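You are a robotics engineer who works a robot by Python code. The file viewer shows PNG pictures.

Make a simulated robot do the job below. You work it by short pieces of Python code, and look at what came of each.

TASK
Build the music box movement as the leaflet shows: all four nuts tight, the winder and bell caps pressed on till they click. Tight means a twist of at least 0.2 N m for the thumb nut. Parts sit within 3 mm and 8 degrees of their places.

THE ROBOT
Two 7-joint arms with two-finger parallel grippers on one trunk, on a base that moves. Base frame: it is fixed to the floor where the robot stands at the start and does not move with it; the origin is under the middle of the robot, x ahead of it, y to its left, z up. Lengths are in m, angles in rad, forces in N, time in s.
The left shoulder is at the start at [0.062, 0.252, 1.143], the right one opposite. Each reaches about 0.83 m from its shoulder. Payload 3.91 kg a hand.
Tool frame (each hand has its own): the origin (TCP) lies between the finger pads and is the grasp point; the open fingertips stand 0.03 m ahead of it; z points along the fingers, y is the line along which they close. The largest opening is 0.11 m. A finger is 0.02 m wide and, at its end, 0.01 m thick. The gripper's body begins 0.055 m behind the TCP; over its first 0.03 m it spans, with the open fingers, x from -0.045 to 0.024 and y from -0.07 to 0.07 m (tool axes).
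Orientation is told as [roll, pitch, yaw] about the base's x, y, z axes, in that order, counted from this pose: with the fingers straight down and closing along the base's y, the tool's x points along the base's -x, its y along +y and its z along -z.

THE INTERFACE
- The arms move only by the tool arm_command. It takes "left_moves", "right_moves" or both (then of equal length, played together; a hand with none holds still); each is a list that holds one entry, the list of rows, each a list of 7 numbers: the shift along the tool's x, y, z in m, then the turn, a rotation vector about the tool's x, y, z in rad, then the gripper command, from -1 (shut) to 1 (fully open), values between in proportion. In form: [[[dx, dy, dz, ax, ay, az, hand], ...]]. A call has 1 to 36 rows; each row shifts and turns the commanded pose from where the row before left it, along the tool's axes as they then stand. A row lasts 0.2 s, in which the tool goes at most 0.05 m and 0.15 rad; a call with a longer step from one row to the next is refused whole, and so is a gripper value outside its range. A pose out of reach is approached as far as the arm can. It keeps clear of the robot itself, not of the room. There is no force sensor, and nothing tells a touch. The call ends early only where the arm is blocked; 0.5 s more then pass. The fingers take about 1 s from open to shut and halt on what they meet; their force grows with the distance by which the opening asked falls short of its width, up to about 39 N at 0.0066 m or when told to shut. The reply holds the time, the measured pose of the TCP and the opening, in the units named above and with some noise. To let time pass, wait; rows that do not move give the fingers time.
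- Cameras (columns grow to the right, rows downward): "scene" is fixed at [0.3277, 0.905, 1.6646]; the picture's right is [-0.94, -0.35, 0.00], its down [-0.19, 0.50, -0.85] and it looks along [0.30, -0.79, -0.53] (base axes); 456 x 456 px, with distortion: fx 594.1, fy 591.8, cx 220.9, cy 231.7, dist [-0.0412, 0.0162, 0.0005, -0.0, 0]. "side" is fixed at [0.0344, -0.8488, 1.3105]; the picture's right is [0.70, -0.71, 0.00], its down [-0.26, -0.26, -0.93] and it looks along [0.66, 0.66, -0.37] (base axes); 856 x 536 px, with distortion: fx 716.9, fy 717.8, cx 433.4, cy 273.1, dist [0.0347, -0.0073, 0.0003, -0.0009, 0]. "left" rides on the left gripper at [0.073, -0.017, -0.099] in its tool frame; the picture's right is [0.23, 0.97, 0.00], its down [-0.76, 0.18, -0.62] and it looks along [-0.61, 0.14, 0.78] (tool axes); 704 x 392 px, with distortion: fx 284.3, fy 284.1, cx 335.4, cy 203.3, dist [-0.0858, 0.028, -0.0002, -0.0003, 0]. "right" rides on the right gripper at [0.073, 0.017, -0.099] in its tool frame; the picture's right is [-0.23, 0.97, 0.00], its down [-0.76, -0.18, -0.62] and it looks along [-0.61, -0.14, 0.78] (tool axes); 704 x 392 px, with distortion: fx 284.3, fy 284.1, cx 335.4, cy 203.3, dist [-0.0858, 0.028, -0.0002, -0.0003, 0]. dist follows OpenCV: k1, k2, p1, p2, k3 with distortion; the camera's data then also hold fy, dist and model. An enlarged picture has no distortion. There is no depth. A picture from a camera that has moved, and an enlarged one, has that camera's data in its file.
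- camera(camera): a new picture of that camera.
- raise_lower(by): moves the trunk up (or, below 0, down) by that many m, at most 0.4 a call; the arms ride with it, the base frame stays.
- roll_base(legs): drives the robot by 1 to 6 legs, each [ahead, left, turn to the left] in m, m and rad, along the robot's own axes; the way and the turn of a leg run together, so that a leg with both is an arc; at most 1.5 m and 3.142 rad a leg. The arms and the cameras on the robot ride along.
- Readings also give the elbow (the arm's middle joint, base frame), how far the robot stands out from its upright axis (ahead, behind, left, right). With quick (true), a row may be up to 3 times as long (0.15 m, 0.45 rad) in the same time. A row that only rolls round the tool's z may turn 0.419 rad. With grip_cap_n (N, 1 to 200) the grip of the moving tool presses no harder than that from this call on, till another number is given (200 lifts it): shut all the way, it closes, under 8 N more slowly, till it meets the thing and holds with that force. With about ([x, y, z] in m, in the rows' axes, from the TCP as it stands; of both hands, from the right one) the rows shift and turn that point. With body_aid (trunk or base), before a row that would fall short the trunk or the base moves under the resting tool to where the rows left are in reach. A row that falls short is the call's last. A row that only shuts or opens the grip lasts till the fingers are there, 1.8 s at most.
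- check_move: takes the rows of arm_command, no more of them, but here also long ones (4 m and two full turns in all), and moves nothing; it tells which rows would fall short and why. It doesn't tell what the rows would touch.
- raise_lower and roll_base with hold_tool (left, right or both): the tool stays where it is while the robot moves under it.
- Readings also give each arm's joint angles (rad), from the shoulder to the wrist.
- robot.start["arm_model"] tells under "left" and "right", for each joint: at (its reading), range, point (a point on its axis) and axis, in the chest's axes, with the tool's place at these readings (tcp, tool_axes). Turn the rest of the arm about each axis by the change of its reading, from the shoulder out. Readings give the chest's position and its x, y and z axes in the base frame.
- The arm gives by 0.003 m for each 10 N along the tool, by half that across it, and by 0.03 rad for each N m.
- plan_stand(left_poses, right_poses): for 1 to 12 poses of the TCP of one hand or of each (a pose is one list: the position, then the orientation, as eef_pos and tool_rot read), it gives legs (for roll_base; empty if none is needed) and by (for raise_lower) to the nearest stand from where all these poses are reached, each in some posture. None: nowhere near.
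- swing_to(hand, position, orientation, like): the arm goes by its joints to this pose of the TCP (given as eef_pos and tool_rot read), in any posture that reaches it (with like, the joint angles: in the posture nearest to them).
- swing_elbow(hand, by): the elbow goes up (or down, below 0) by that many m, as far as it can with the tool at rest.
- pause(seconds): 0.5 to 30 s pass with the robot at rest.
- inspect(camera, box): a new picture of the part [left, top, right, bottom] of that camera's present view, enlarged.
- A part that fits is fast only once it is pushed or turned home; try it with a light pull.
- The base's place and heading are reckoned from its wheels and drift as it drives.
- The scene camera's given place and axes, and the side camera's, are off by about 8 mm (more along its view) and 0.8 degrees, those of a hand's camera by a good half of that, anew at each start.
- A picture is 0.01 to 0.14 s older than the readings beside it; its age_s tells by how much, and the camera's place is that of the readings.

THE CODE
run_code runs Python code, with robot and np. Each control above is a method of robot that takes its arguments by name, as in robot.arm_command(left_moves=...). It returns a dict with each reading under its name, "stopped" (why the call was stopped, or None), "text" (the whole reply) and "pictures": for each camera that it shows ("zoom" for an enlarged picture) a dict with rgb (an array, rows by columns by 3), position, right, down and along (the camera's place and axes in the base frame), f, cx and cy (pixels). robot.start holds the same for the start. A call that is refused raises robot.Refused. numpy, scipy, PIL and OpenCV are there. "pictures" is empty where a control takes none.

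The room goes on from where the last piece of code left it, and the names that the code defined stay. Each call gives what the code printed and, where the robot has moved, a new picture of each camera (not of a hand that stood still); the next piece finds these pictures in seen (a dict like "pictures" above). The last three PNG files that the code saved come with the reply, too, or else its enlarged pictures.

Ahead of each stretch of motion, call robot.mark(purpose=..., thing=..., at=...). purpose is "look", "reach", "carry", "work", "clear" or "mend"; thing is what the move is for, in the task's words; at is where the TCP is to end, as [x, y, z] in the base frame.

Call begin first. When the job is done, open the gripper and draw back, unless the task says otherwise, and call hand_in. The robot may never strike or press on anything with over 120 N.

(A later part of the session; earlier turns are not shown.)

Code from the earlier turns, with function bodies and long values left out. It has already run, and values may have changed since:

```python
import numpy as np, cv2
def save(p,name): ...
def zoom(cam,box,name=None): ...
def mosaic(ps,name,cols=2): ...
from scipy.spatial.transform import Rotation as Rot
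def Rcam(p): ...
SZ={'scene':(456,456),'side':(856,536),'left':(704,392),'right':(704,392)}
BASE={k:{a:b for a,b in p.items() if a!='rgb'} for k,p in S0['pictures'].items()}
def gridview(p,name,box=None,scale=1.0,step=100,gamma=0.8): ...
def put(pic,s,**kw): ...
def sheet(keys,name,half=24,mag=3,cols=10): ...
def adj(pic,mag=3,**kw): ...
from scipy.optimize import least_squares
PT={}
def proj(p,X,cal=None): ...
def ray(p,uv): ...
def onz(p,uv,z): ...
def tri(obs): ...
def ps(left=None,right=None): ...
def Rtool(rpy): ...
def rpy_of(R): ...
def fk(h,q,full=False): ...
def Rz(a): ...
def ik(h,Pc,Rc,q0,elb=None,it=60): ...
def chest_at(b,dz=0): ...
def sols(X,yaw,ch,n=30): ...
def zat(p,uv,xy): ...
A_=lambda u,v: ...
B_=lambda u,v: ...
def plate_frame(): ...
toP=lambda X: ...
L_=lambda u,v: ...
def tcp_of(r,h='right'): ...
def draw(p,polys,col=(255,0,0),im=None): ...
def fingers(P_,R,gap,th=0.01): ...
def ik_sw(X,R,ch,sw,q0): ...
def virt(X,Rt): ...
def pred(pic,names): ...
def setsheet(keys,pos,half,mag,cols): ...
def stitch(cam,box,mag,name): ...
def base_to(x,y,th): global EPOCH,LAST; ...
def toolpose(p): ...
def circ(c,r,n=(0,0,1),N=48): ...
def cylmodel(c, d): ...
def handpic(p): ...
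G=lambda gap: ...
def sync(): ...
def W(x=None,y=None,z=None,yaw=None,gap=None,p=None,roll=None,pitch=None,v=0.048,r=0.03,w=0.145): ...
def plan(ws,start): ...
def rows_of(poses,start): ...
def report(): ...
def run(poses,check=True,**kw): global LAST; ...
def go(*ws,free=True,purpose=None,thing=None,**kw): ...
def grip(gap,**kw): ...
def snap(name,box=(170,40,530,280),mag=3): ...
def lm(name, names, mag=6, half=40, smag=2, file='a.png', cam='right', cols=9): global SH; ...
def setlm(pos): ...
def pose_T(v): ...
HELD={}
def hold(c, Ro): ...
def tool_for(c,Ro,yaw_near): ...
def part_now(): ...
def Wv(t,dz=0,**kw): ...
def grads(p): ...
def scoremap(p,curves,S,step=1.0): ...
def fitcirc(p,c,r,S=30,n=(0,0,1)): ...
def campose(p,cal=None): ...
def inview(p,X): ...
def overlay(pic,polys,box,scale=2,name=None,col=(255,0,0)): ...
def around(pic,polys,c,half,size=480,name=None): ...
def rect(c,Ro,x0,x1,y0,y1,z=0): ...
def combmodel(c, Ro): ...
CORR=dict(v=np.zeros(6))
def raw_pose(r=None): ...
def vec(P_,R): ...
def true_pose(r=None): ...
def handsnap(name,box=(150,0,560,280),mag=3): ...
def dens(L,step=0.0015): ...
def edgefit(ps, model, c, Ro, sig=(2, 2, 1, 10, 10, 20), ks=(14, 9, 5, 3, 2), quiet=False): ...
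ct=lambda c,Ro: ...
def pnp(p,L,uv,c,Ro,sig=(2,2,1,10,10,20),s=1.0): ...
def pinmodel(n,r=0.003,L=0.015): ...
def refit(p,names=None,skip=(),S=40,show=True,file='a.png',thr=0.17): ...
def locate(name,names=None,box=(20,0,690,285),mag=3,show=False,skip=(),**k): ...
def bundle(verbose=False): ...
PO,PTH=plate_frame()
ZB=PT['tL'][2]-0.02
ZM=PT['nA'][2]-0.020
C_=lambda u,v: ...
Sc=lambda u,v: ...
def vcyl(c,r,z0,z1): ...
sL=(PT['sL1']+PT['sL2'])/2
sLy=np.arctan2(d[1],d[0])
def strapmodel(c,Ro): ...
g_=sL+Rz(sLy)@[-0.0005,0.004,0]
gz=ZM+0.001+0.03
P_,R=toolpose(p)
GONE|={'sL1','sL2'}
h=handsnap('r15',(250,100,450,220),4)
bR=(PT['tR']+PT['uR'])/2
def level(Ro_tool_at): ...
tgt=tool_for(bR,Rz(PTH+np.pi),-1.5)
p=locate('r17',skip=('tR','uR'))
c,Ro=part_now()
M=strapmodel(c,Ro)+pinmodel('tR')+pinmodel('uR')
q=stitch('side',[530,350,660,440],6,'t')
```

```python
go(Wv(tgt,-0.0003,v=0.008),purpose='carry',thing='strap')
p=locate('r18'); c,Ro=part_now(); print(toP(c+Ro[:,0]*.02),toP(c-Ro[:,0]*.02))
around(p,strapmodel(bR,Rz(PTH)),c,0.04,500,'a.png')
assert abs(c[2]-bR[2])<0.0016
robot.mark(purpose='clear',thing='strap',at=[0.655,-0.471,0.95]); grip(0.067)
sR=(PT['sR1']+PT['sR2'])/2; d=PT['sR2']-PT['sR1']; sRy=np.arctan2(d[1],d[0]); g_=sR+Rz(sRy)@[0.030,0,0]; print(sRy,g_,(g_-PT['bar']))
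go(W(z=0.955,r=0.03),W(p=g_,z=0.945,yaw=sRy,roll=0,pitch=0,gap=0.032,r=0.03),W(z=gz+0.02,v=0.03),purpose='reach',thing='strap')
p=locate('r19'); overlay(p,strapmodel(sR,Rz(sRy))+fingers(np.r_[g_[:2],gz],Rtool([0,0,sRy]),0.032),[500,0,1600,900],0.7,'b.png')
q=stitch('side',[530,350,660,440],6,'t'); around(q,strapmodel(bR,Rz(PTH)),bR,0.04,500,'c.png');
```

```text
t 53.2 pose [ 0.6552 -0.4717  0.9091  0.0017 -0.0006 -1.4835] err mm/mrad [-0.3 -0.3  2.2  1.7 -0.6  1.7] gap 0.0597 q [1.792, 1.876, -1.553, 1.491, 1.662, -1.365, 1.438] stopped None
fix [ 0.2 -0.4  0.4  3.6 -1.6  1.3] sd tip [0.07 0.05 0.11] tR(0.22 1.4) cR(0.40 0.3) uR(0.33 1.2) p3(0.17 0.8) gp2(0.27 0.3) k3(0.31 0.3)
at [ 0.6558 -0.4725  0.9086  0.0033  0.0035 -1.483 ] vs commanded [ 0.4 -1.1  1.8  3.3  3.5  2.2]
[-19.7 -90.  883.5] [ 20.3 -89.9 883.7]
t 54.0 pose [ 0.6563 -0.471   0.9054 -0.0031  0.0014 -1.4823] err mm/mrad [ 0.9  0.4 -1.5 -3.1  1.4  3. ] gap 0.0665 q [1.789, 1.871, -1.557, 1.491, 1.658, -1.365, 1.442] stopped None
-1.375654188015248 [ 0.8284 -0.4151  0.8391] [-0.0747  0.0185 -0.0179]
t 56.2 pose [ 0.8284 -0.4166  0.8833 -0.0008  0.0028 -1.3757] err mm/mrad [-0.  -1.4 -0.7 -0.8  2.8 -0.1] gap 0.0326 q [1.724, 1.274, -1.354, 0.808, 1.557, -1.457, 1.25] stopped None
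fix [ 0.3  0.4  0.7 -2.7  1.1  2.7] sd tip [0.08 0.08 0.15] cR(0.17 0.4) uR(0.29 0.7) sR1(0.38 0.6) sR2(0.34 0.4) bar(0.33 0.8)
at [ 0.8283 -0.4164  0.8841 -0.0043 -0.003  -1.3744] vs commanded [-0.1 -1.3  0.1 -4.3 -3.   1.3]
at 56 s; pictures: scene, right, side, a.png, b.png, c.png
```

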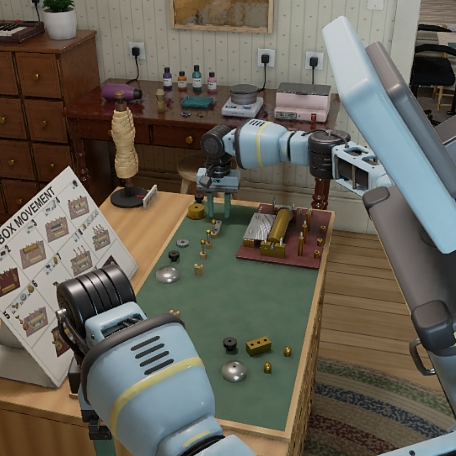

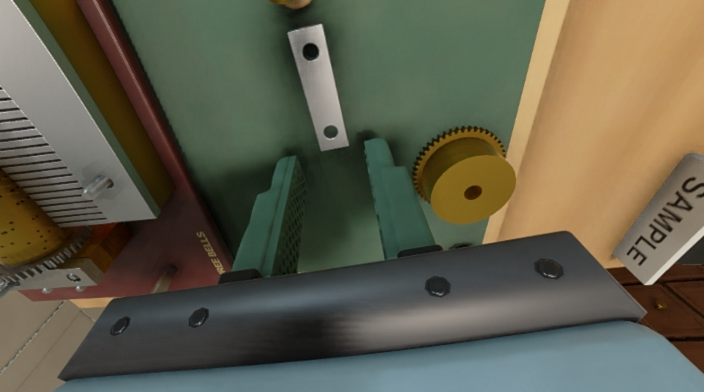

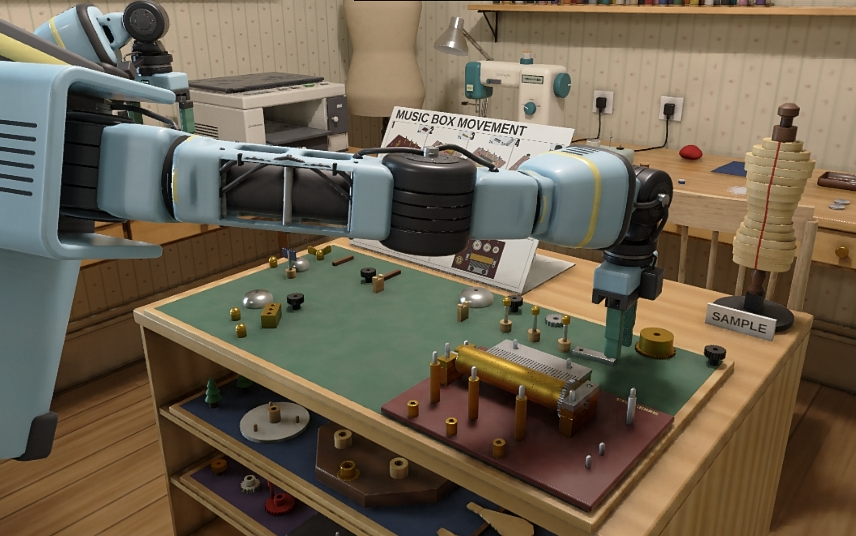

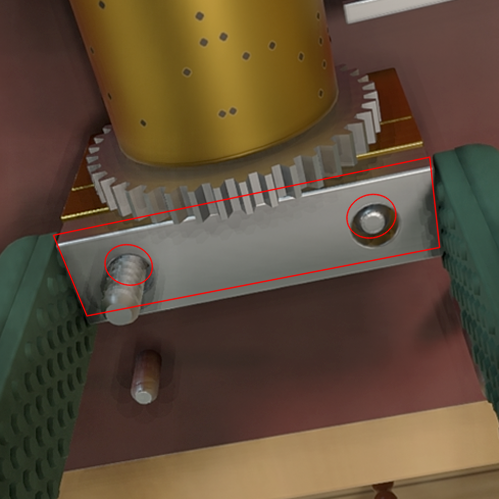

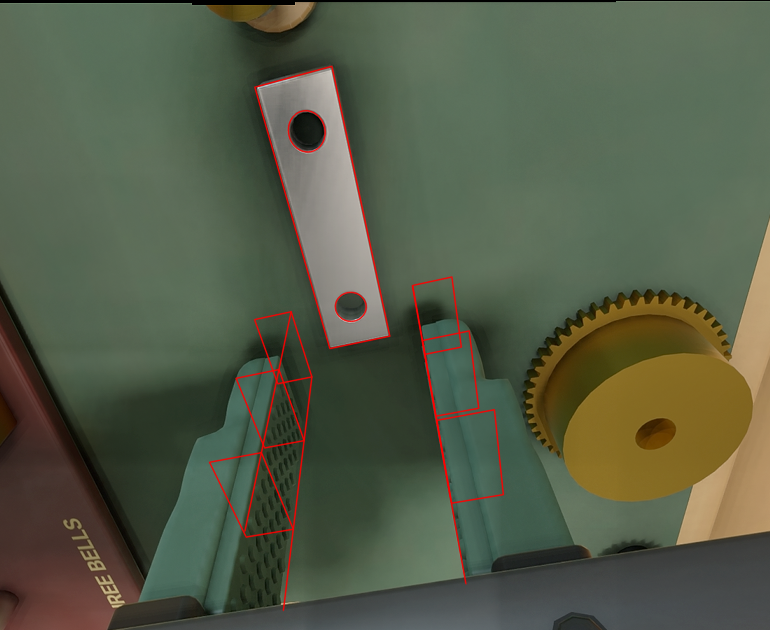

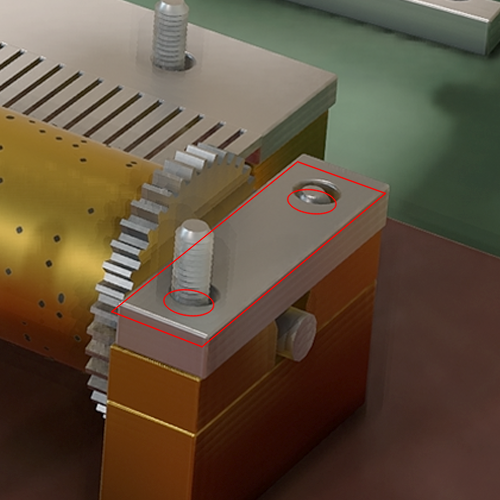

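```python
ZM=PT['sR1'][2]-0.007; gz=ZM+0.0012+0.03; bR[2]=ZB+0.007
go(W(p=g_,z=gz,yaw=sRy,roll=-0.002,pitch=-0.001,v=0.012),purpose='reach',thing='strap')
p=locate('r20'); P_,R=toolpose(p); print((P_-sR)@Rz(sRy)*1000,'tip over mat',(P_[2]-0.03-ZM)*1000)
assert abs(((P_-sR)@Rz(sRy))[0]-0.030)<0.0022
grip(0.0,grip_cap_n=39)
hold(sR,Rz(sRy)); GONE|={'sR1','sR2'}
h=handsnap('r21',(240,10,440,220),4)
c,Ro=edgefit(h,strapmodel,HELD['p']*[1,0,1],HELD['R'],sig=(1,1,0.2,1,1,20)); HELD.update(p=c,R=Ro); print(c*1000,Ro)
around(h,strapmodel(c,Ro),c,0.042,600,'a.png');
```

```text
t 57.1 pose [ 0.828  -0.4169  0.8646  0.0036 -0.0033 -1.3748] err mm/mrad [-0.4 -1.7  1.3  5.6 -2.3  0.8] gap 0.0326 q [1.67, 1.267, -1.351, 0.801, 1.583, -1.403, 1.246] stopped None
fix [-0.1  0.7 -0.1  0.7  1.3  3.9] sd tip [0.08 0.13 0.27] cR- sR1(0.37 0.2) sR2(0.30 0.3) bar(0.33 0.2)
at [ 0.8277 -0.4162  0.8636  0.004   0.0001 -1.3736] vs commanded [-0.7 -1.1  0.3  6.   1.1  2.1]
[30.9348 -0.8948 24.5315] tip over mat 1.5253538331093663
t 57.7 pose [ 0.8279 -0.4159  0.8639  0.0049  0.0009 -1.3738] err mm/mrad [-0.5 -0.8  0.6  6.9  1.9  1.9] gap 0.0147 q [1.67, 1.267, -1.351, 0.803, 1.583, -1.401, 1.248] stopped None
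held at [30.7  0.6 24.8]
edgefit d [ -0.58  -0.09   2.32  -0.03 -42.55  10.88] n 177 med 0.36
[30.0785 -0.0901 27.1138] [[-0.999  -0.013   0.0434]
 [-0.0128  0.9999  0.0052]
 [-0.0434  0.0046 -0.999 ]]
at 58 s; pictures: scene, right, side, a.png
```

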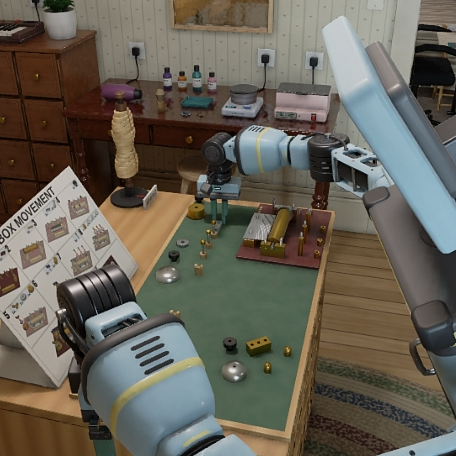

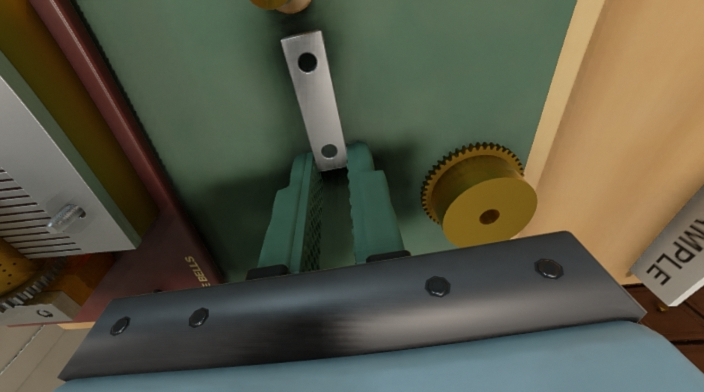

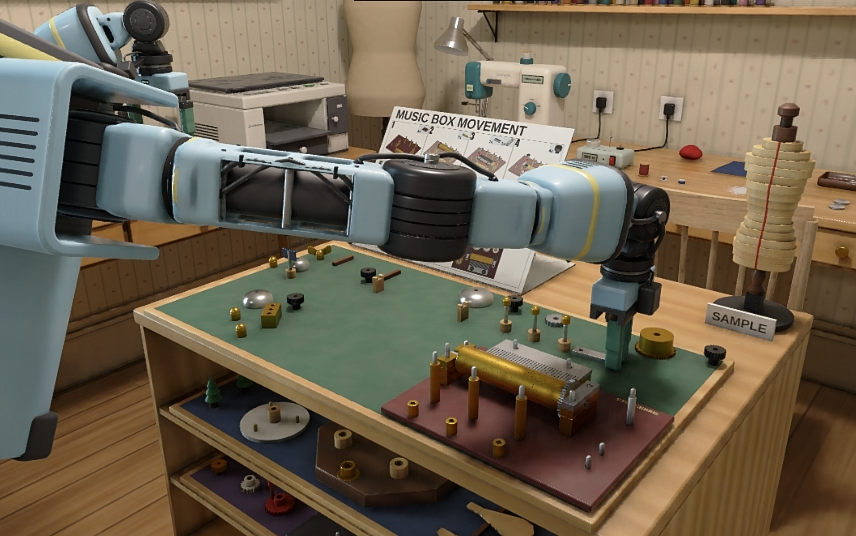

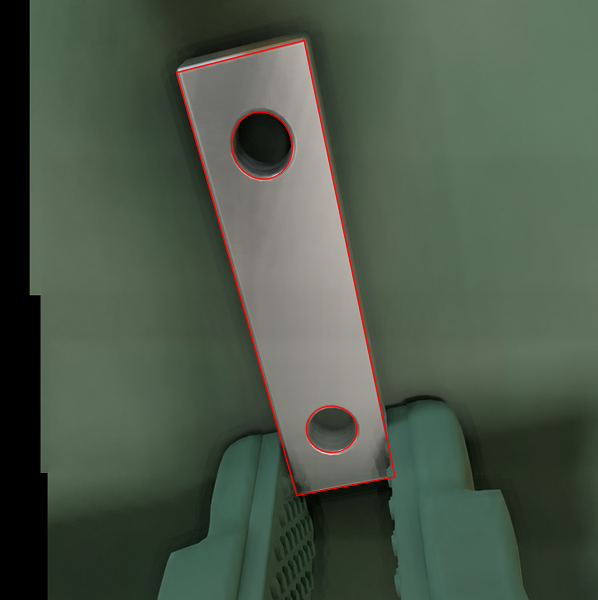

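```python
def edgefit(ps,model,c,Ro,sig=(2,2,0.3,3,3,20),ks=(14,9,5,3,2),quiet=False,step=0.001):
    ps=ps if isinstance(ps,list) else [ps]; v=np.zeros(6); sig=np.array(sig,float)/1000
    for k in ks:
        cur=(c+v[:3],Rot.from_rotvec(v[3:]).as_matrix()@Ro); data=[]
        for p in ps:
            Ls=model(*cur,p) if model.__code__.co_argcount>2 else model(*cur)
            XT=[dens(L,step) for L in Ls]; X=np.concatenate([x for x,_ in XT]); Tg=np.concatenate([t for _,t in XT])
            uv=proj(p,X); t=proj(p,X+Tg*1e-4)-uv; t/=np.linalg.norm(t,axis=1,keepdims=True); n=np.c_[t[:,1],-t[:,0]]
            s=np.arange(-k,k+.1,0.25); Q=(uv[:,None]+n[:,None]*s[None,:,None]).astype(np.float32); gx,gy=grads(p)
            Gx=cv2.remap(gx,Q[...,0],Q[...,1],cv2.INTER_LINEAR);Gy=cv2.remap(gy,Q[...,0],Q[...,1],cv2.INTER_LINEAR)
            gn=np.linalg.norm(Gx*n[:,None,:1]+Gy*n[:,None,1:],axis=2)-np.linalg.norm(Gx*t[:,None,:1]+Gy*t[:,None,1:],axis=2)
            gn=gn*(1-0.3*(s/k)**2); j=gn.argmax(1); ok=(gn.max(1)>0.010)&(j>0)&(j<len(s)-1)
            data.append((p,((X-cur[0])@cur[1])[ok],(uv+n*s[j][:,None])[ok],n[ok]))
        def e(w):
            R=Rot.from_rotvec(w[3:]).as_matrix()@Ro
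            return np.concatenate([((proj(p,L@R.T+c+w[:3])-m)*n).sum(1) for p,L,m,n in data])
        for it in range(3):
            e0=e(v); wt=1/np.sqrt(1+(e0/max(1,k/3))**2)/np.sqrt(max(1,len(e0)/(10*len(ps))))
            v=least_squares(lambda w:np.r_[e(w)*wt,w/sig],v,x_scale=0.001).x
    if not quiet: print('edgefit d',(v*1000).round(2),'n',len(e0),'med',np.median(np.abs(e(v))).round(2))
    return c+v[:3],Rot.from_rotvec(v[3:]).as_matrix()@Ro
hold(sR,Rz(sRy))
c,Ro=edgefit(h,strapmodel,HELD['p']*[1,0,1],HELD['R'],sig=(1,1,0.2,1,1,20)); HELD.update(p=c,R=Ro); print(c*1000,Ro[:,0])
bL_=(PT['tL']+PT['uL'])/2; bL_[2]=ZB+0.007
tgt=tool_for(bL_,Rz(PTH),0); print(tgt)
go(W(z=0.945,r=0.012,v=0.04),Wv(tgt,0.058,r=0.02),Wv(tgt,0.029,v=0.02),purpose='carry',thing='strap')
p=locate('r22'); h=dict(handpic(p),rgb=p['rgb'])
c,Ro=part_now(); print(toP(c+Ro[:,0]*.02),toP(c-Ro[:,0]*.02))
M=strapmodel(c,Ro)+pinmodel('tL')+pinmodel('uL'); q=stitch('side',[410,305,530,390],6,'t')
mosaic([around(p,M,c,0.045,560),around(q,M,c-[0,0,0.01],0.045,560)],'b.png')
```

```text
held at [30.7  0.6 24.8]
edgefit d [ 0.05  0.18  0.04 -0.02 -0.01 10.52] n 209 med 0.77
[30.7074  0.1802 24.8294] [-0.9999 -0.0124 -0.0009]
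[ 0.6708 -0.2896  0.9079  0.0049  0.0008  0.0969]
t 60.9 pose [ 0.6729 -0.2878  0.9361  0.0043  0.0081  0.0979] err mm/mrad [ 2.   1.8 -0.8 -0.6  7.2  1. ] gap 0.0147 q [1.756, 1.759, -1.372, 1.946, 1.597, -1.482, 0.445] stopped None
fix [-0.3 -0.8 -0.2  0.9  1.4  0.8] sd tip [0.68 0.98 1.05] tL- cR- uL- uR(0.28 0.3) arb(0.21 0.3)
at [ 0.6724 -0.2891  0.936   0.0065  0.0084  0.0947] vs commanded [ 1.6  0.5 -1.   1.6  7.5 -2.2]
[ 21.4  89.3 911.2] [-18.6  89.4 911.5]
at 61 s; pictures: scene, right, side, b.png
```

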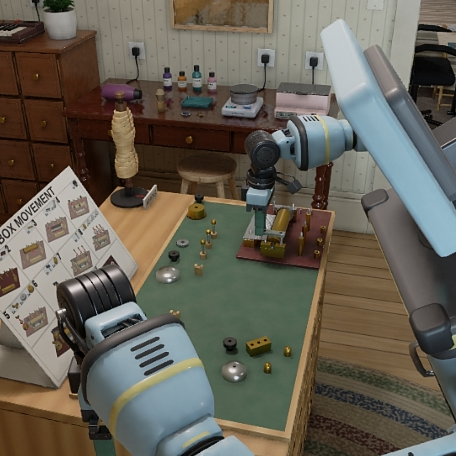

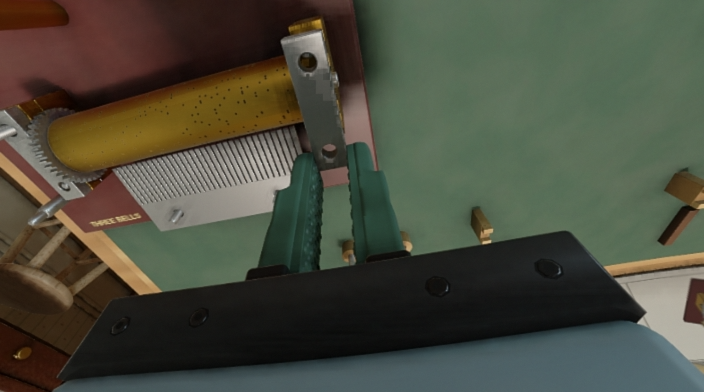

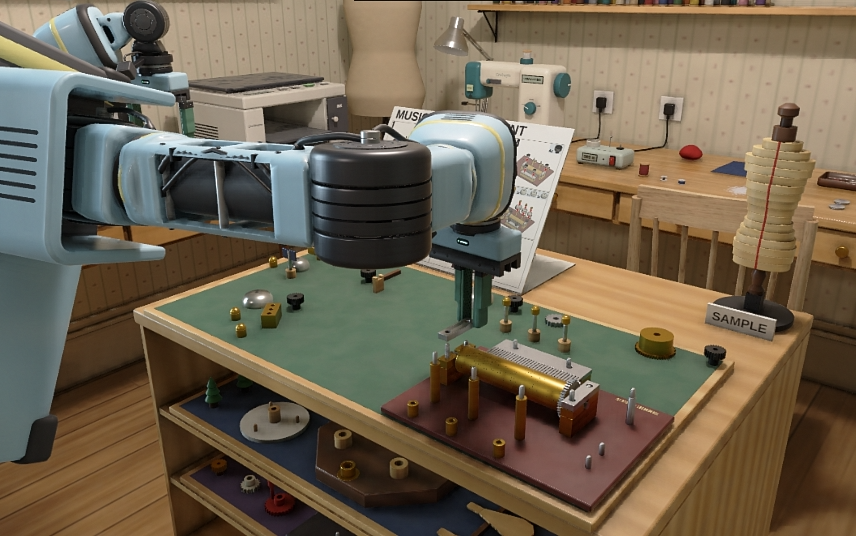

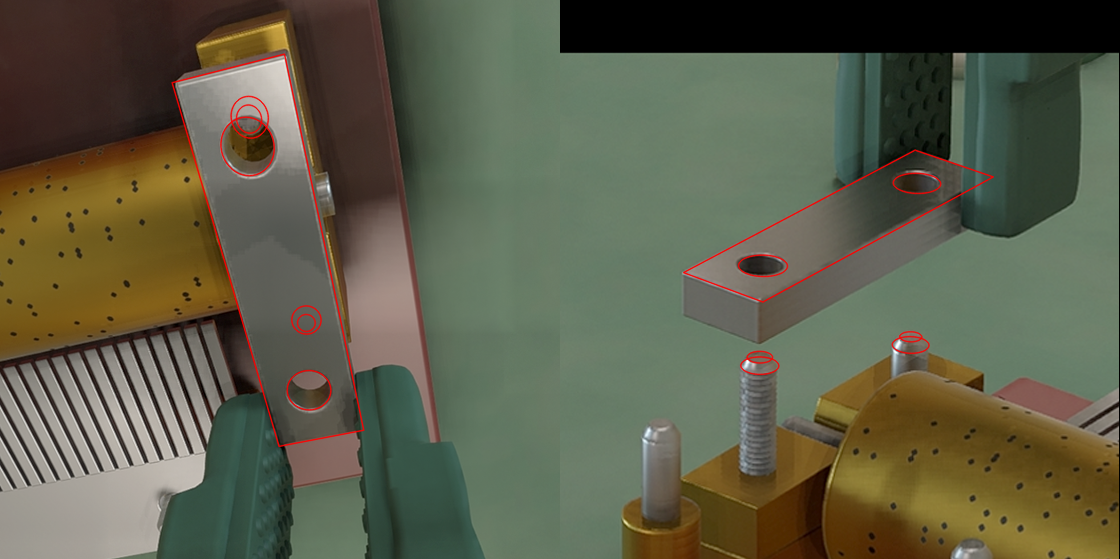

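```python
HELD['p']+=[0.0001,0.0002,0]; tgt=tool_for(bL_,Rz(PTH),0)
go(Wv(tgt,0.023,v=0.004,r=0.001),Wv(tgt,0.0165,v=0.003),purpose='carry',thing='strap')
p=locate('r23',box=(0,0,500,285)); c,Ro=part_now(); print(toP(c+Ro[:,0]*.02),toP(c-Ro[:,0]*.02))
M=strapmodel(c,Ro)+pinmodel('tL')+pinmodel('uL'); q=stitch('side',[410,305,530,390],6,'t'); s_=stitch('scene',[235,200,311,276],6,'t2')
mosaic([around(p,M,c,0.045,460),around(q,M,c-[0,0,0.01],0.045,460),around(s_,M,c-[0,0,0.01],0.045,460)],'b.png',3)
```

```text
t 62.2 pose [ 0.6708 -0.2897  0.9241  0.0017 -0.0012  0.0946] err mm/mrad [-0.2  0.1 -0.3 -3.2 -2.1 -2.3] gap 0.0147 q [1.738, 1.765, -1.391, 1.957, 1.581, -1.44, 0.452] stopped None
fix [ 0.1 -0.2  0.3 -0.2  0.3 -3.3] sd tip [0.15 0.15 0.68] tL(0.20 0.1) cR- uL- uR(0.28 0.3) arb(0.23 0.2)
at [ 0.6712 -0.2896  0.9247  0.0005 -0.0021  0.0905] vs commanded [ 0.2  0.2  0.3 -4.4 -3.  -6.4]
[ 20.4  89.  899.9] [-19.6  89.3 899.8]
at 62 s; pictures: scene, right, side, b.png
```

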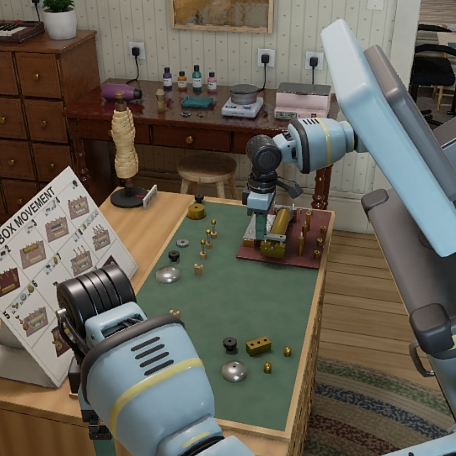

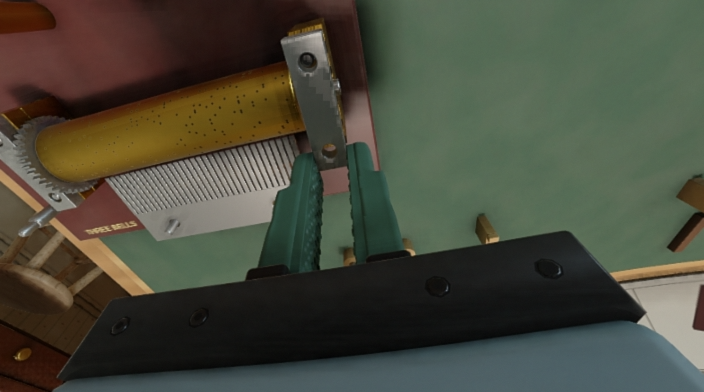

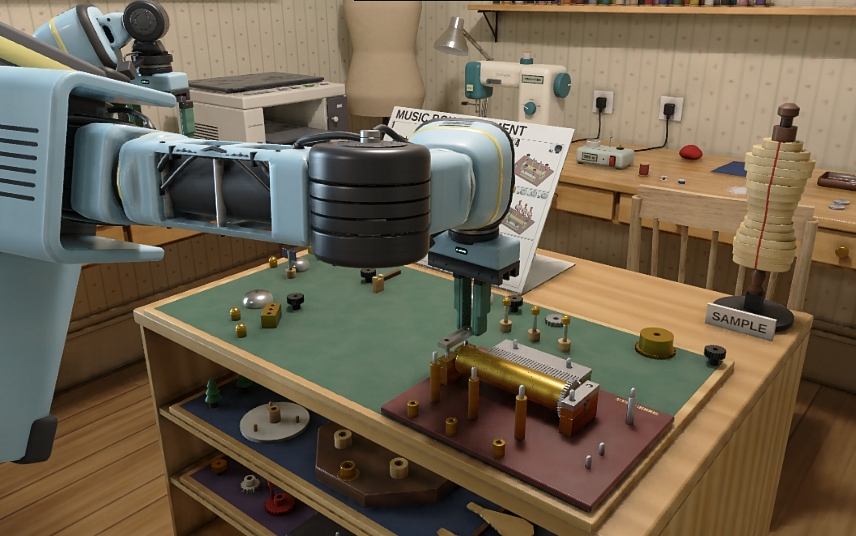

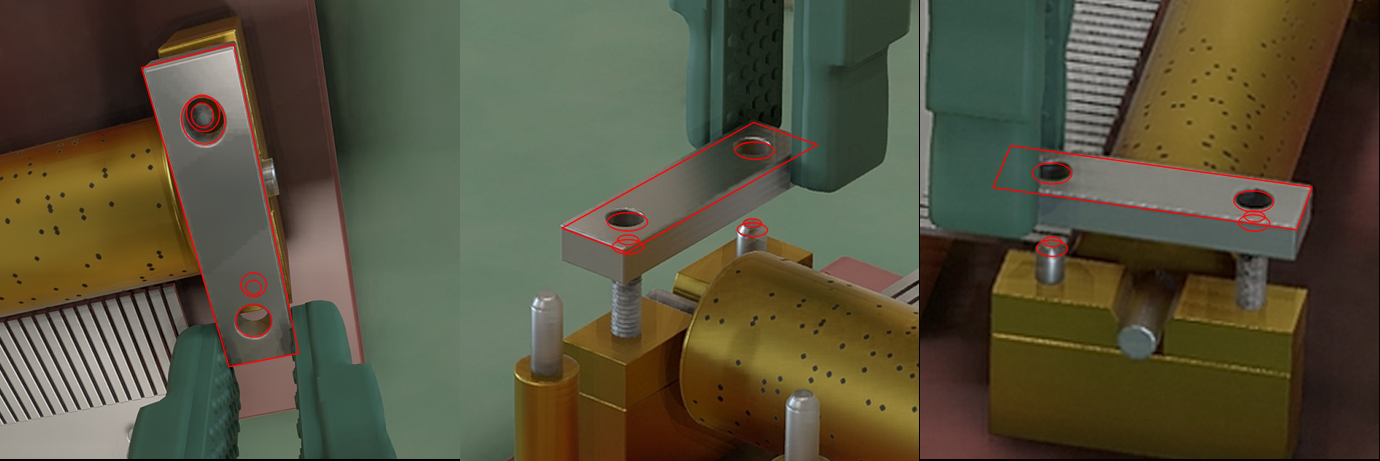

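```python
go(Wv(tgt,-0.0003,v=0.008),purpose='carry',thing='strap')
q=stitch('side',[410,305,530,390],6,'t'); around(q,strapmodel(bL_,Rz(PTH)),bL_,0.04,460,'a.png')
assert abs(true_pose()[2]-tgt[2])<0.003
robot.mark(purpose='clear',thing='strap',at=[0.671,-0.29,0.95]); grip(0.022)
n_=PT['nA']; nz=n_[2]-0.008+0.03
go(W(z=0.96,r=0.03),W(p=n_,z=0.95,yaw=3.3,roll=0,pitch=0,gap=0.042,r=0.03),W(z=nz+0.025,v=0.03),purpose='reach',thing='thumb nut')
p=locate('r24')
def nutmodel(c,Ro): return [circ(c,.0032,Ro[:,2])]
def nutdraw(c,z=(0,0,1)): z=np.array(z,float); return [circ(c,.0032,z),circ(c,.0135,z),circ(c-z*.011,.0135,z),circ(c-z*.021,.007,z)]
q=stitch('side',[410,305,530,390],6,'t')
mosaic([around(p,nutdraw(n_)+fingers(np.r_[n_[:2],nz],Rtool([0,0,3.3]),0.042),n_,0.06,460),around('sd0',nutdraw(n_),n_,0.025,460),around(q,strapmodel(bL_,Rz(PTH)),bL_,0.04,460)],'b.png',3)
```

```text
t 63.3 pose [ 0.6703 -0.2901  0.9092  0.0031 -0.0011  0.0967] err mm/mrad [-0.6 -0.3  1.6 -1.9 -1.9 -0.2] gap 0.0147 q [1.71, 1.758, -1.419, 1.95, 1.566, -1.391, 0.445] stopped None
t 63.8 pose [ 0.6708 -0.2893  0.9081  0.0062 -0.0002  0.0978] err mm/mrad [-0.1  0.5  0.5  1.3 -1.   0.9] gap 0.0218 q [1.71, 1.758, -1.419, 1.946, 1.571, -1.389, 0.44] stopped None
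t 69.4 pose [ 0.6306  0.0533  0.9003 -0.0017  0.0049  3.3   ] err mm/mrad [-0.3  0.6  0.3 -1.7  4.9 -0. ] gap 0.0419 q [1.801, 0.922, -1.466, 2.157, 1.407, -1.578, -1.726] stopped None
fix [-0.2 -1.  -0.5 -0.9 -0.7  1.2] sd tip [0.38 0.14 0.61] nA(0.31 0.2) g1(0.28 0.1) g2(0.24 0.3) g3(0.23 0.2)
at [ 0.6305  0.0526  0.8994 -0.0005  0.0051  3.3045] vs commanded [-0.5 -0.1 -0.6 -0.5  5.1  4.5]
at 69 s; pictures: scene, right, side, a.png, b.png
```

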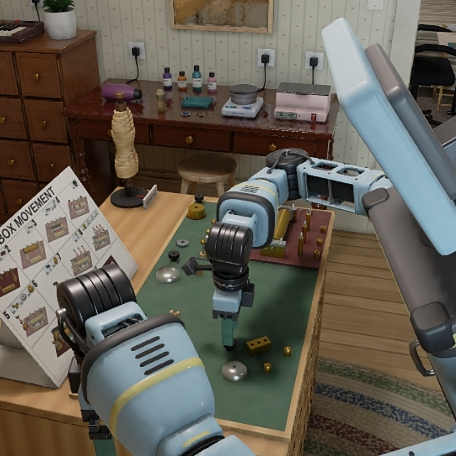

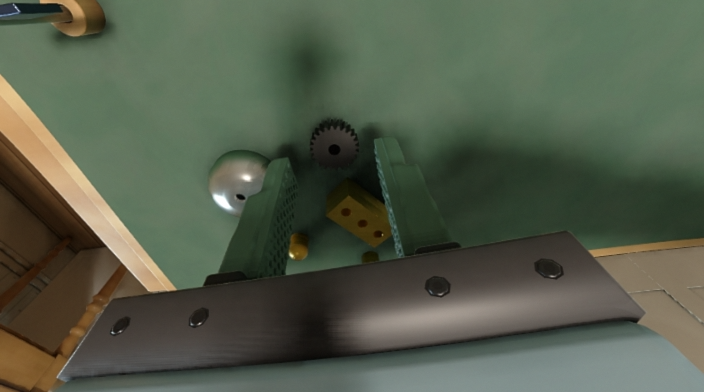

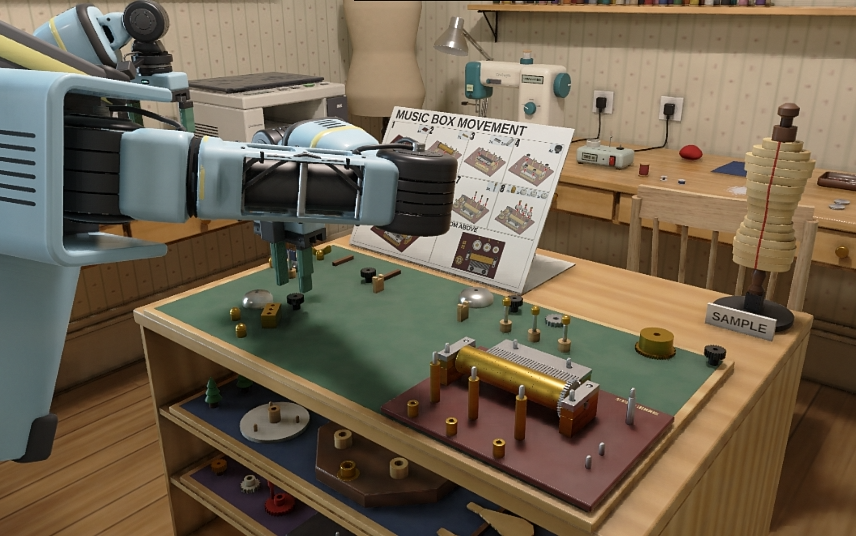

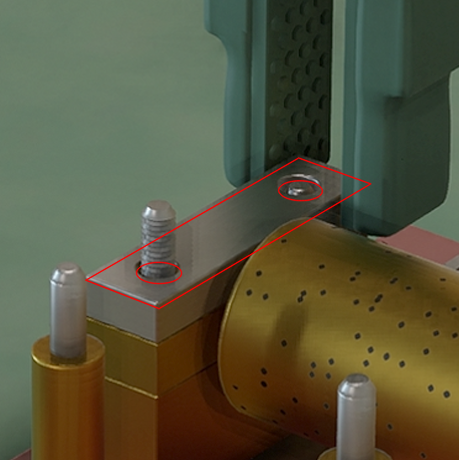

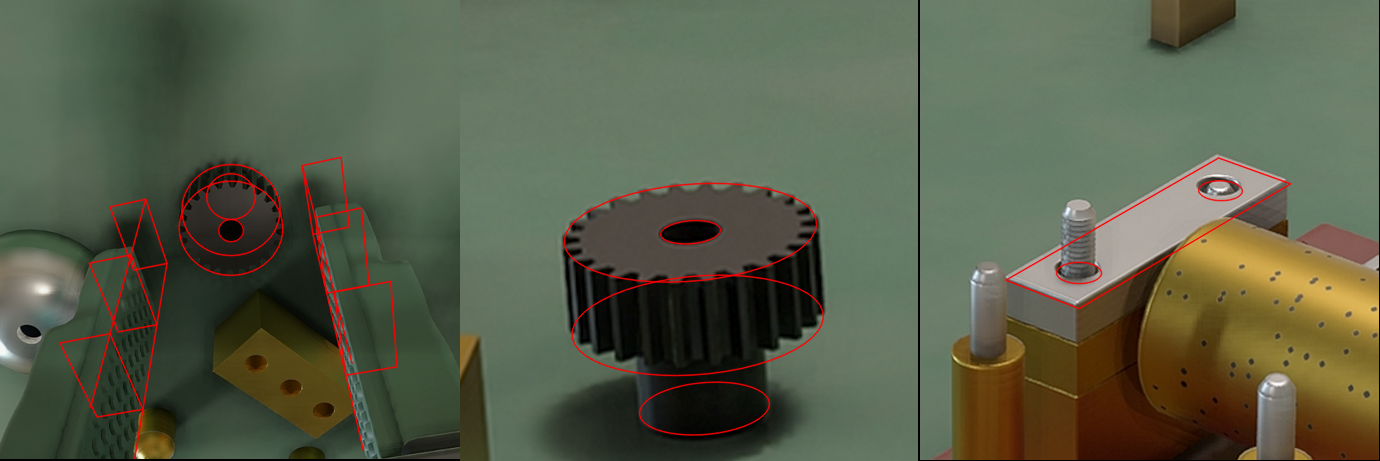

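```python
def round_in_hand(name,r,z,box=(280,110,400,200),mag=6,S=40,file=None,draw_=None):
    # centre of a round feature of the held part, at the known depth z in the tool frame
    h=handsnap(name,box,mag); c=np.array([HELD['p'][0],0,z])
    d,s=fitcirc(h,c,np.array(r)/1000,S); c=onz(h,proj(h,c)+d,z)
    c,_=edgefit(h,lambda c,Ro:[circ(c,x/1000) for x in np.atleast_1d(r)],c,np.eye(3),sig=(1,1,0.01,.01,.01,.01),ks=(3,2),quiet=True)
    HELD['p']=c; print('in hand',(c*1000).round(2),'score',round(s,2))
    return around(h,draw_(c) if draw_ else [circ(c,x/1000) for x in np.atleast_1d(r)],c,0.02,400,file)
go(W(p=n_,z=nz,yaw=3.3,roll=0,pitch=0.002,v=0.015),purpose='reach',thing='thumb nut')
p=locate('r25'); grip(0.0,grip_cap_n=25); CORR['v']=vec(*toolpose(p))-raw_pose()
hold(n_,Rz(3.3)); GONE|={'nA'}
i1=round_in_hand('r26',3.2,HELD['p'][2],draw_=lambda c:nutdraw(c,(0,0,-1))); level(None)
def nut_target(stud,zbottom,yaw): return tool_for([PT[stud][0],PT[stud][1],zbottom+0.021],Rz(yaw),yaw)
tgt=nut_target('tL',PT['tL'][2],3.3); print(tgt)
go(W(z=0.96,r=0.03),Wv(tgt,0.035,r=0.02),Wv(tgt,0.008,v=0.02),purpose='carry',thing='thumb nut')
p=locate('r27'); c,Ro=part_now(); print(toP(c-Ro[:,2]*0.021),toP(PT['tL']))
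q=stitch('side',[410,295,530,380],6,'t'); M=nutdraw(c,Ro[:,2])+pinmodel('tL')
mosaic([i1,around(p,M,c,0.04,400),around(q,M,c-[0,0,0.015],0.035,400)],'a.png',3)
```

```text
t 70.5 pose [ 0.6317  0.0532  0.8742 -0.0002 -0.004   3.3033] err mm/mrad [ 0.8  0.5 -0.8 -0.2 -6.   3.3] gap 0.0419 q [1.758, 0.913, -1.489, 2.133, 1.361, -1.545, -1.74] stopped None
fix [-0.3 -1.5  0.4 -1.   0.6  2.5] sd tip [0.52 0.12 0.69] nA(0.28 0.2) g3(0.22 0.3)
at [ 0.6314  0.0527  0.8753 -0.0003 -0.0052  3.3046] vs commanded [ 0.5  0.   0.2 -0.3 -7.2  4.6]
t 71.5 pose [ 0.6305  0.0528  0.8748  0.0012 -0.0056  3.2968] err mm/mrad [-0.5  0.1 -0.3  1.2 -7.6 -3.2] gap 0.0253 q [1.756, 0.911, -1.487, 2.133, 1.36, -1.545, -1.731] stopped None
held at [-0.4 -0.1 22.3]
in hand [-0.32  0.13 22.25] score 0.2
[ 0.6207 -0.2938  0.9394  0.      0.      3.3046]
t 74.2 pose [ 0.6165 -0.2983  0.9485 -0.0001  0.0043  3.3096] err mm/mrad [-4.2 -4.5  1.1 -0.1  4.3  5. ] gap 0.025 q [1.824, 1.932, -1.419, 2.133, 1.606, -1.485, -2.745] stopped None
fix [ 1.3  1.8 -0.4 -1.1 -0.5 -1.2] sd tip [0.13 0.12 0.25] tL- tR(0.20 1.7) uL(0.40 0.1) uR(0.28 0.7) p2- p3(0.17 0.7) gp1(0.20 0.3) gp2(0.22 0.7) k2(0.32 0.5) k3(0.30 0.3)
at [ 0.6172 -0.2947  0.9471  0.0017  0.005   3.2982] vs commanded [-3.5 -0.9 -0.3  1.7  5.  -6.4]
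[-23.2  88.3 903.8] [-19.9  88.9 896.1]
at 74 s; pictures: scene, right, side, a.png
```

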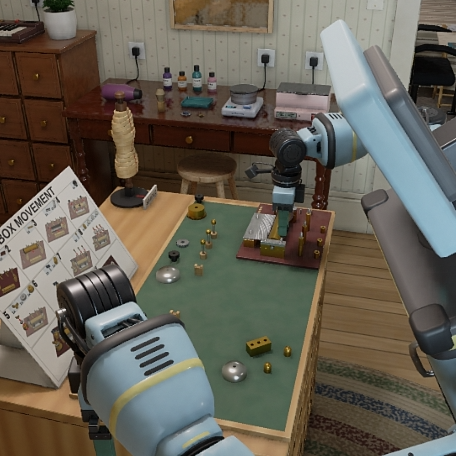

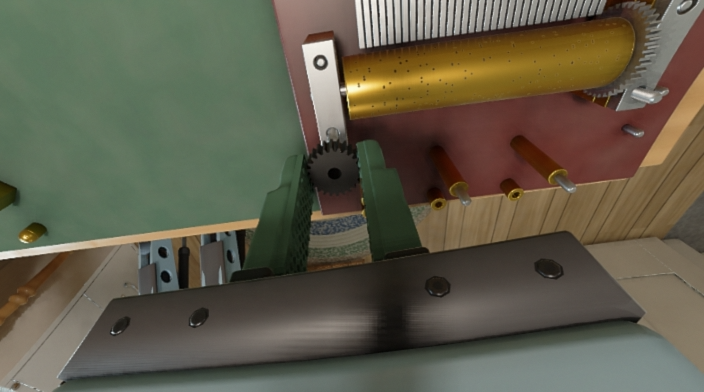

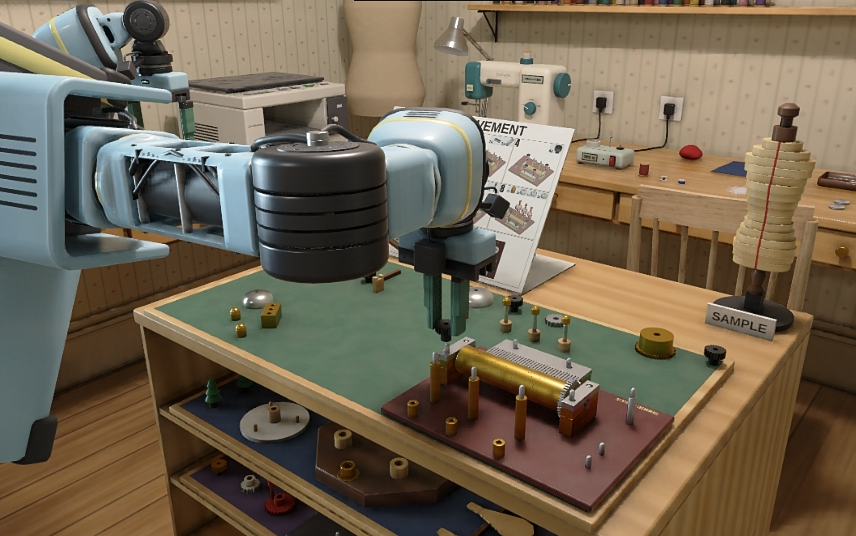

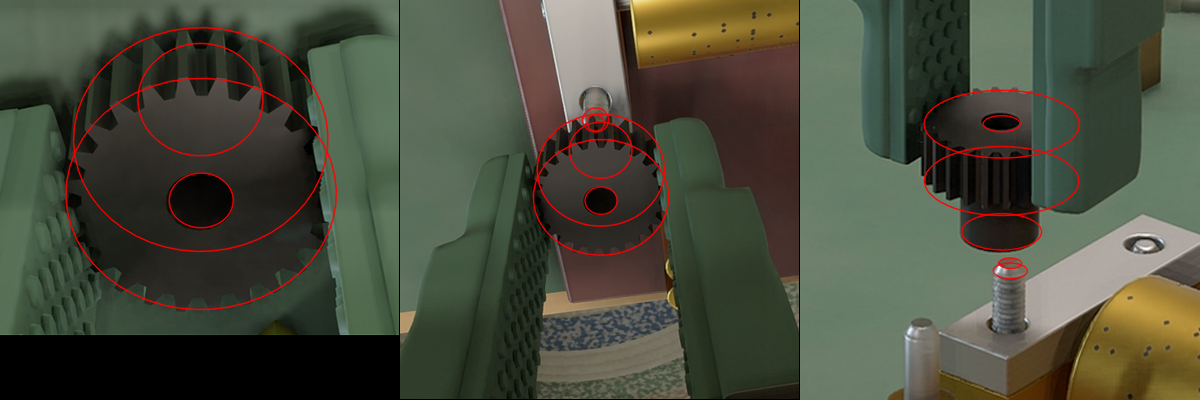

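```python
def bottom(hh=0.021):
    c,Ro=part_now(); return c-Ro[:,2]*hh
go(Wv(tgt,0.002,v=0.005),purpose='carry',thing='thumb nut')
p=locate('r28',skip=('tL',)); e=bottom()-PT['tL']; print('off',(e*1000).round(2))
if np.linalg.norm(e[:2])<0.0015:
    go(Wv(tgt,0.0005,v=0.002,r=0.0005),Wv(tgt,-0.004,v=0.002),purpose='carry',thing='thumb nut')
    p=locate('r29',skip=('tL',)); e=bottom()-PT['tL']; print('off',(e*1000).round(2))
c,Ro=part_now(); q=stitch('side',[410,295,530,380],6,'t'); M=nutdraw(c,Ro[:,2])+pinmodel('tL')
mosaic([around(p,M,c,0.025,450),around(q,M,c-[0,0,0.015],0.028,450)],'a.png',3)
```

```text
t 75.0 pose [ 0.6232 -0.2915  0.9413  0.0032 -0.0029  3.3062] err mm/mrad [ 2.5  2.3 -0.1  3.2 -2.9  1.6] gap 0.025 q [1.813, 1.909, -1.424, 2.115, 1.6, -1.484, -2.747] stopped None
fix [-0.2 -0.4  0.1 -0.6  2.8 -0.6] sd tip [0.14 0.13 0.33] tR(0.21 0.4) uL(0.38 0.3) p2- p3- gp1(0.19 0.9) gp2(0.20 0.6) k2(0.32 0.5) k3(0.30 0.3)
at [ 0.6213 -0.2937  0.9421  0.0022 -0.0061  3.3068] vs commanded [ 0.6  0.   0.7  2.2 -6.1  2.2]
off [ 0.4  -0.09  2.69]
t 76.4 pose [ 0.6195 -0.2932  0.935   0.      0.0012  3.3078] err mm/mrad [-1.2  0.6 -0.4  0.   1.2  3.3] gap 0.025 q [1.806, 1.915, -1.442, 2.122, 1.588, -1.45, -2.747] stopped None
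fix [ 0.8 -0.8  0.6 -3.1  0.9 -1.9] sd tip [0.13 0.12 0.31] tR(0.21 1.1) uL(0.39 0.3) p2- gp1(0.19 0.5) gp2(0.18 0.6) k2(0.32 0.5) k3(0.29 0.3)
at [ 0.6207 -0.2937  0.9353  0.0028  0.0027  3.3065] vs commanded [ 0.   0.1 -0.   2.8  2.7  1.9]
off [ 0.15 -0.02 -4.03]
at 76 s; pictures: scene, right, side, a.png
```

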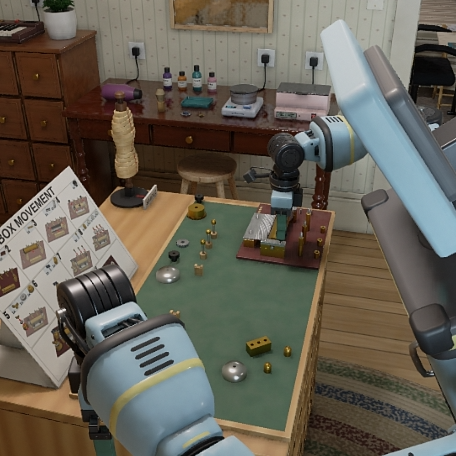

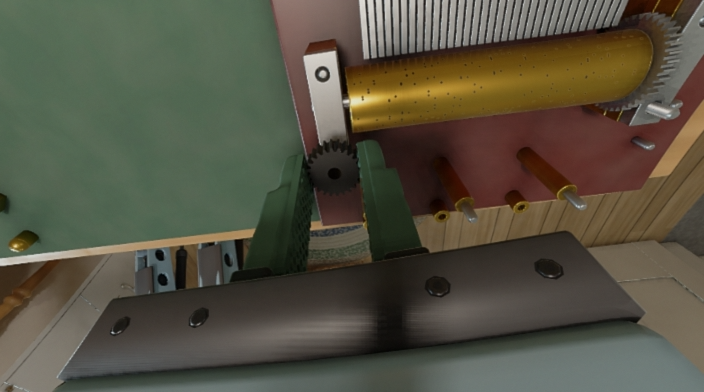

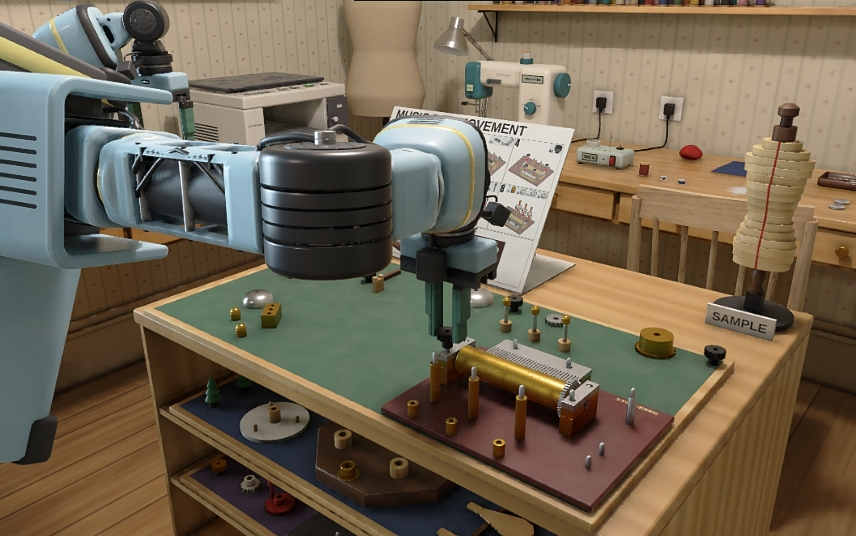

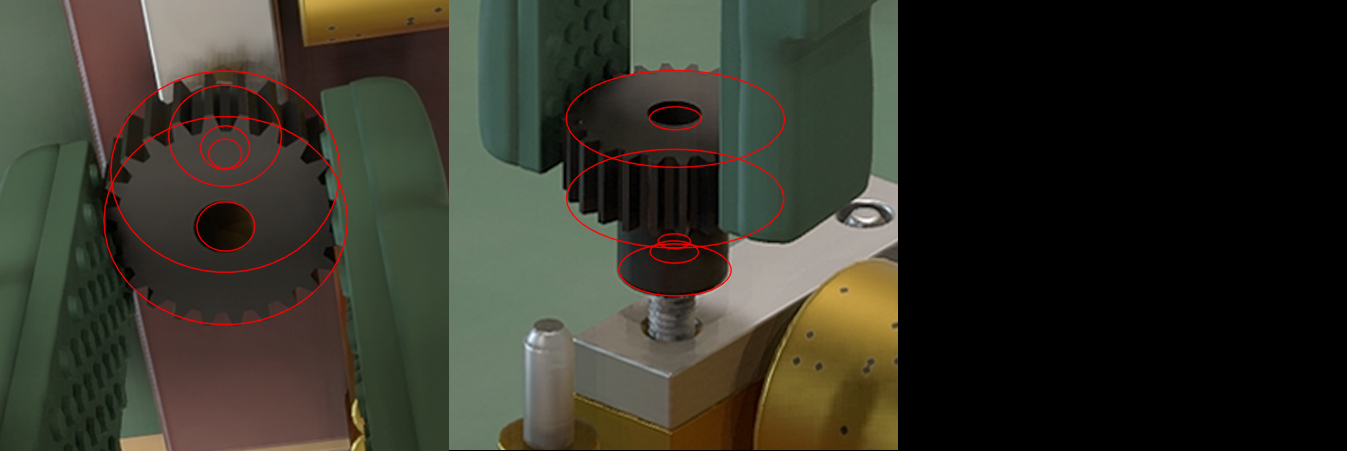

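```python
def sidezoom(X,name='t',cam='side'):
    b=dict(BASE[cam],cam=cam); uv=proj(b,X); Wd,Ht=SZ[cam]; w,h=Wd//6+1,Ht//6+1
    l=int(np.clip(uv[0]-w/2,0,Wd-w)); t=int(np.clip(uv[1]-h/2,0,Ht-h)); return dict(zoom(cam,[l,t,l+w,t+h]),cam=cam)
def zscan(q,xy,z0,z1,curves):
    zs=np.arange(z0,z1,0.0001); s=[scoremap(q,curves(np.array([xy[0],xy[1],z])),1)[0].max() for z in zs]; i=int(np.argmax(s)); return zs[i],s[i]
def nutcheck(stud,seat,name,file='a.png',loc=True):
    X=PT[stud]; ims=[]
    q=sidezoom(X); c,Ro=part_now(); z,s=zscan(q,X,c[2]-0.004,c[2]+0.006,lambda c:[circ(c,.0032,N=24)])
    print('side: gap under nut',round((z-0.021-seat)*1000,2),'score',round(s,2))
    M=nutdraw(np.r_[X[:2],z])
    if loc:
        p=locate(name,skip=(stud,)); c,Ro=part_now(); print('hand: gap',round((bottom()[2]-seat)*1000,2),'off',((bottom()-X)[:2]*1000).round(2)); ims.append(around(p,nutdraw(c,Ro[:,2]),c,0.022,420))
    ims.append(around(q,M[:1]+M[3:],np.r_[X[:2],z-0.013],0.026,420)); mosaic(ims,file,2)
SEAT=dict(tL=ZB+0.007,tR=ZB+0.007,cL=PT['cL'][2]-0.013,cR=PT['cR'][2]-0.013)
go(Wv(tgt,-0.0085,v=0.002),purpose='carry',thing='thumb nut')
nutcheck('tL',SEAT['tL'],'r30')
```

```text
t 77.2 pose [ 0.6217 -0.2943  0.9324 -0.0031  0.0016  3.2954] err mm/mrad [ 1.  -0.5  1.5 -3.1  1.6 -9.1] gap 0.0249 q [1.801, 1.913, -1.449, 2.114, 1.593, -1.442, -2.745] stopped None
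side: gap under nut 5.95 score 0.39
fix [-0.2 -1.   0.2  1.4  2.6  0.4] sd tip [0.18 0.13 0.64] uL(0.39 0.2) p2- gp1(0.19 0.4) k2(0.31 0.3) k3(0.29 0.5)
at [ 0.6205 -0.2943  0.9321 -0.0079  0.0006  3.2978] vs commanded [-0.2 -0.5  1.2 -7.9  0.6 -6.8]
hand: gap 5.75 off [-0.22 -0.12]
at 77 s; pictures: scene, right, side, a.png
```

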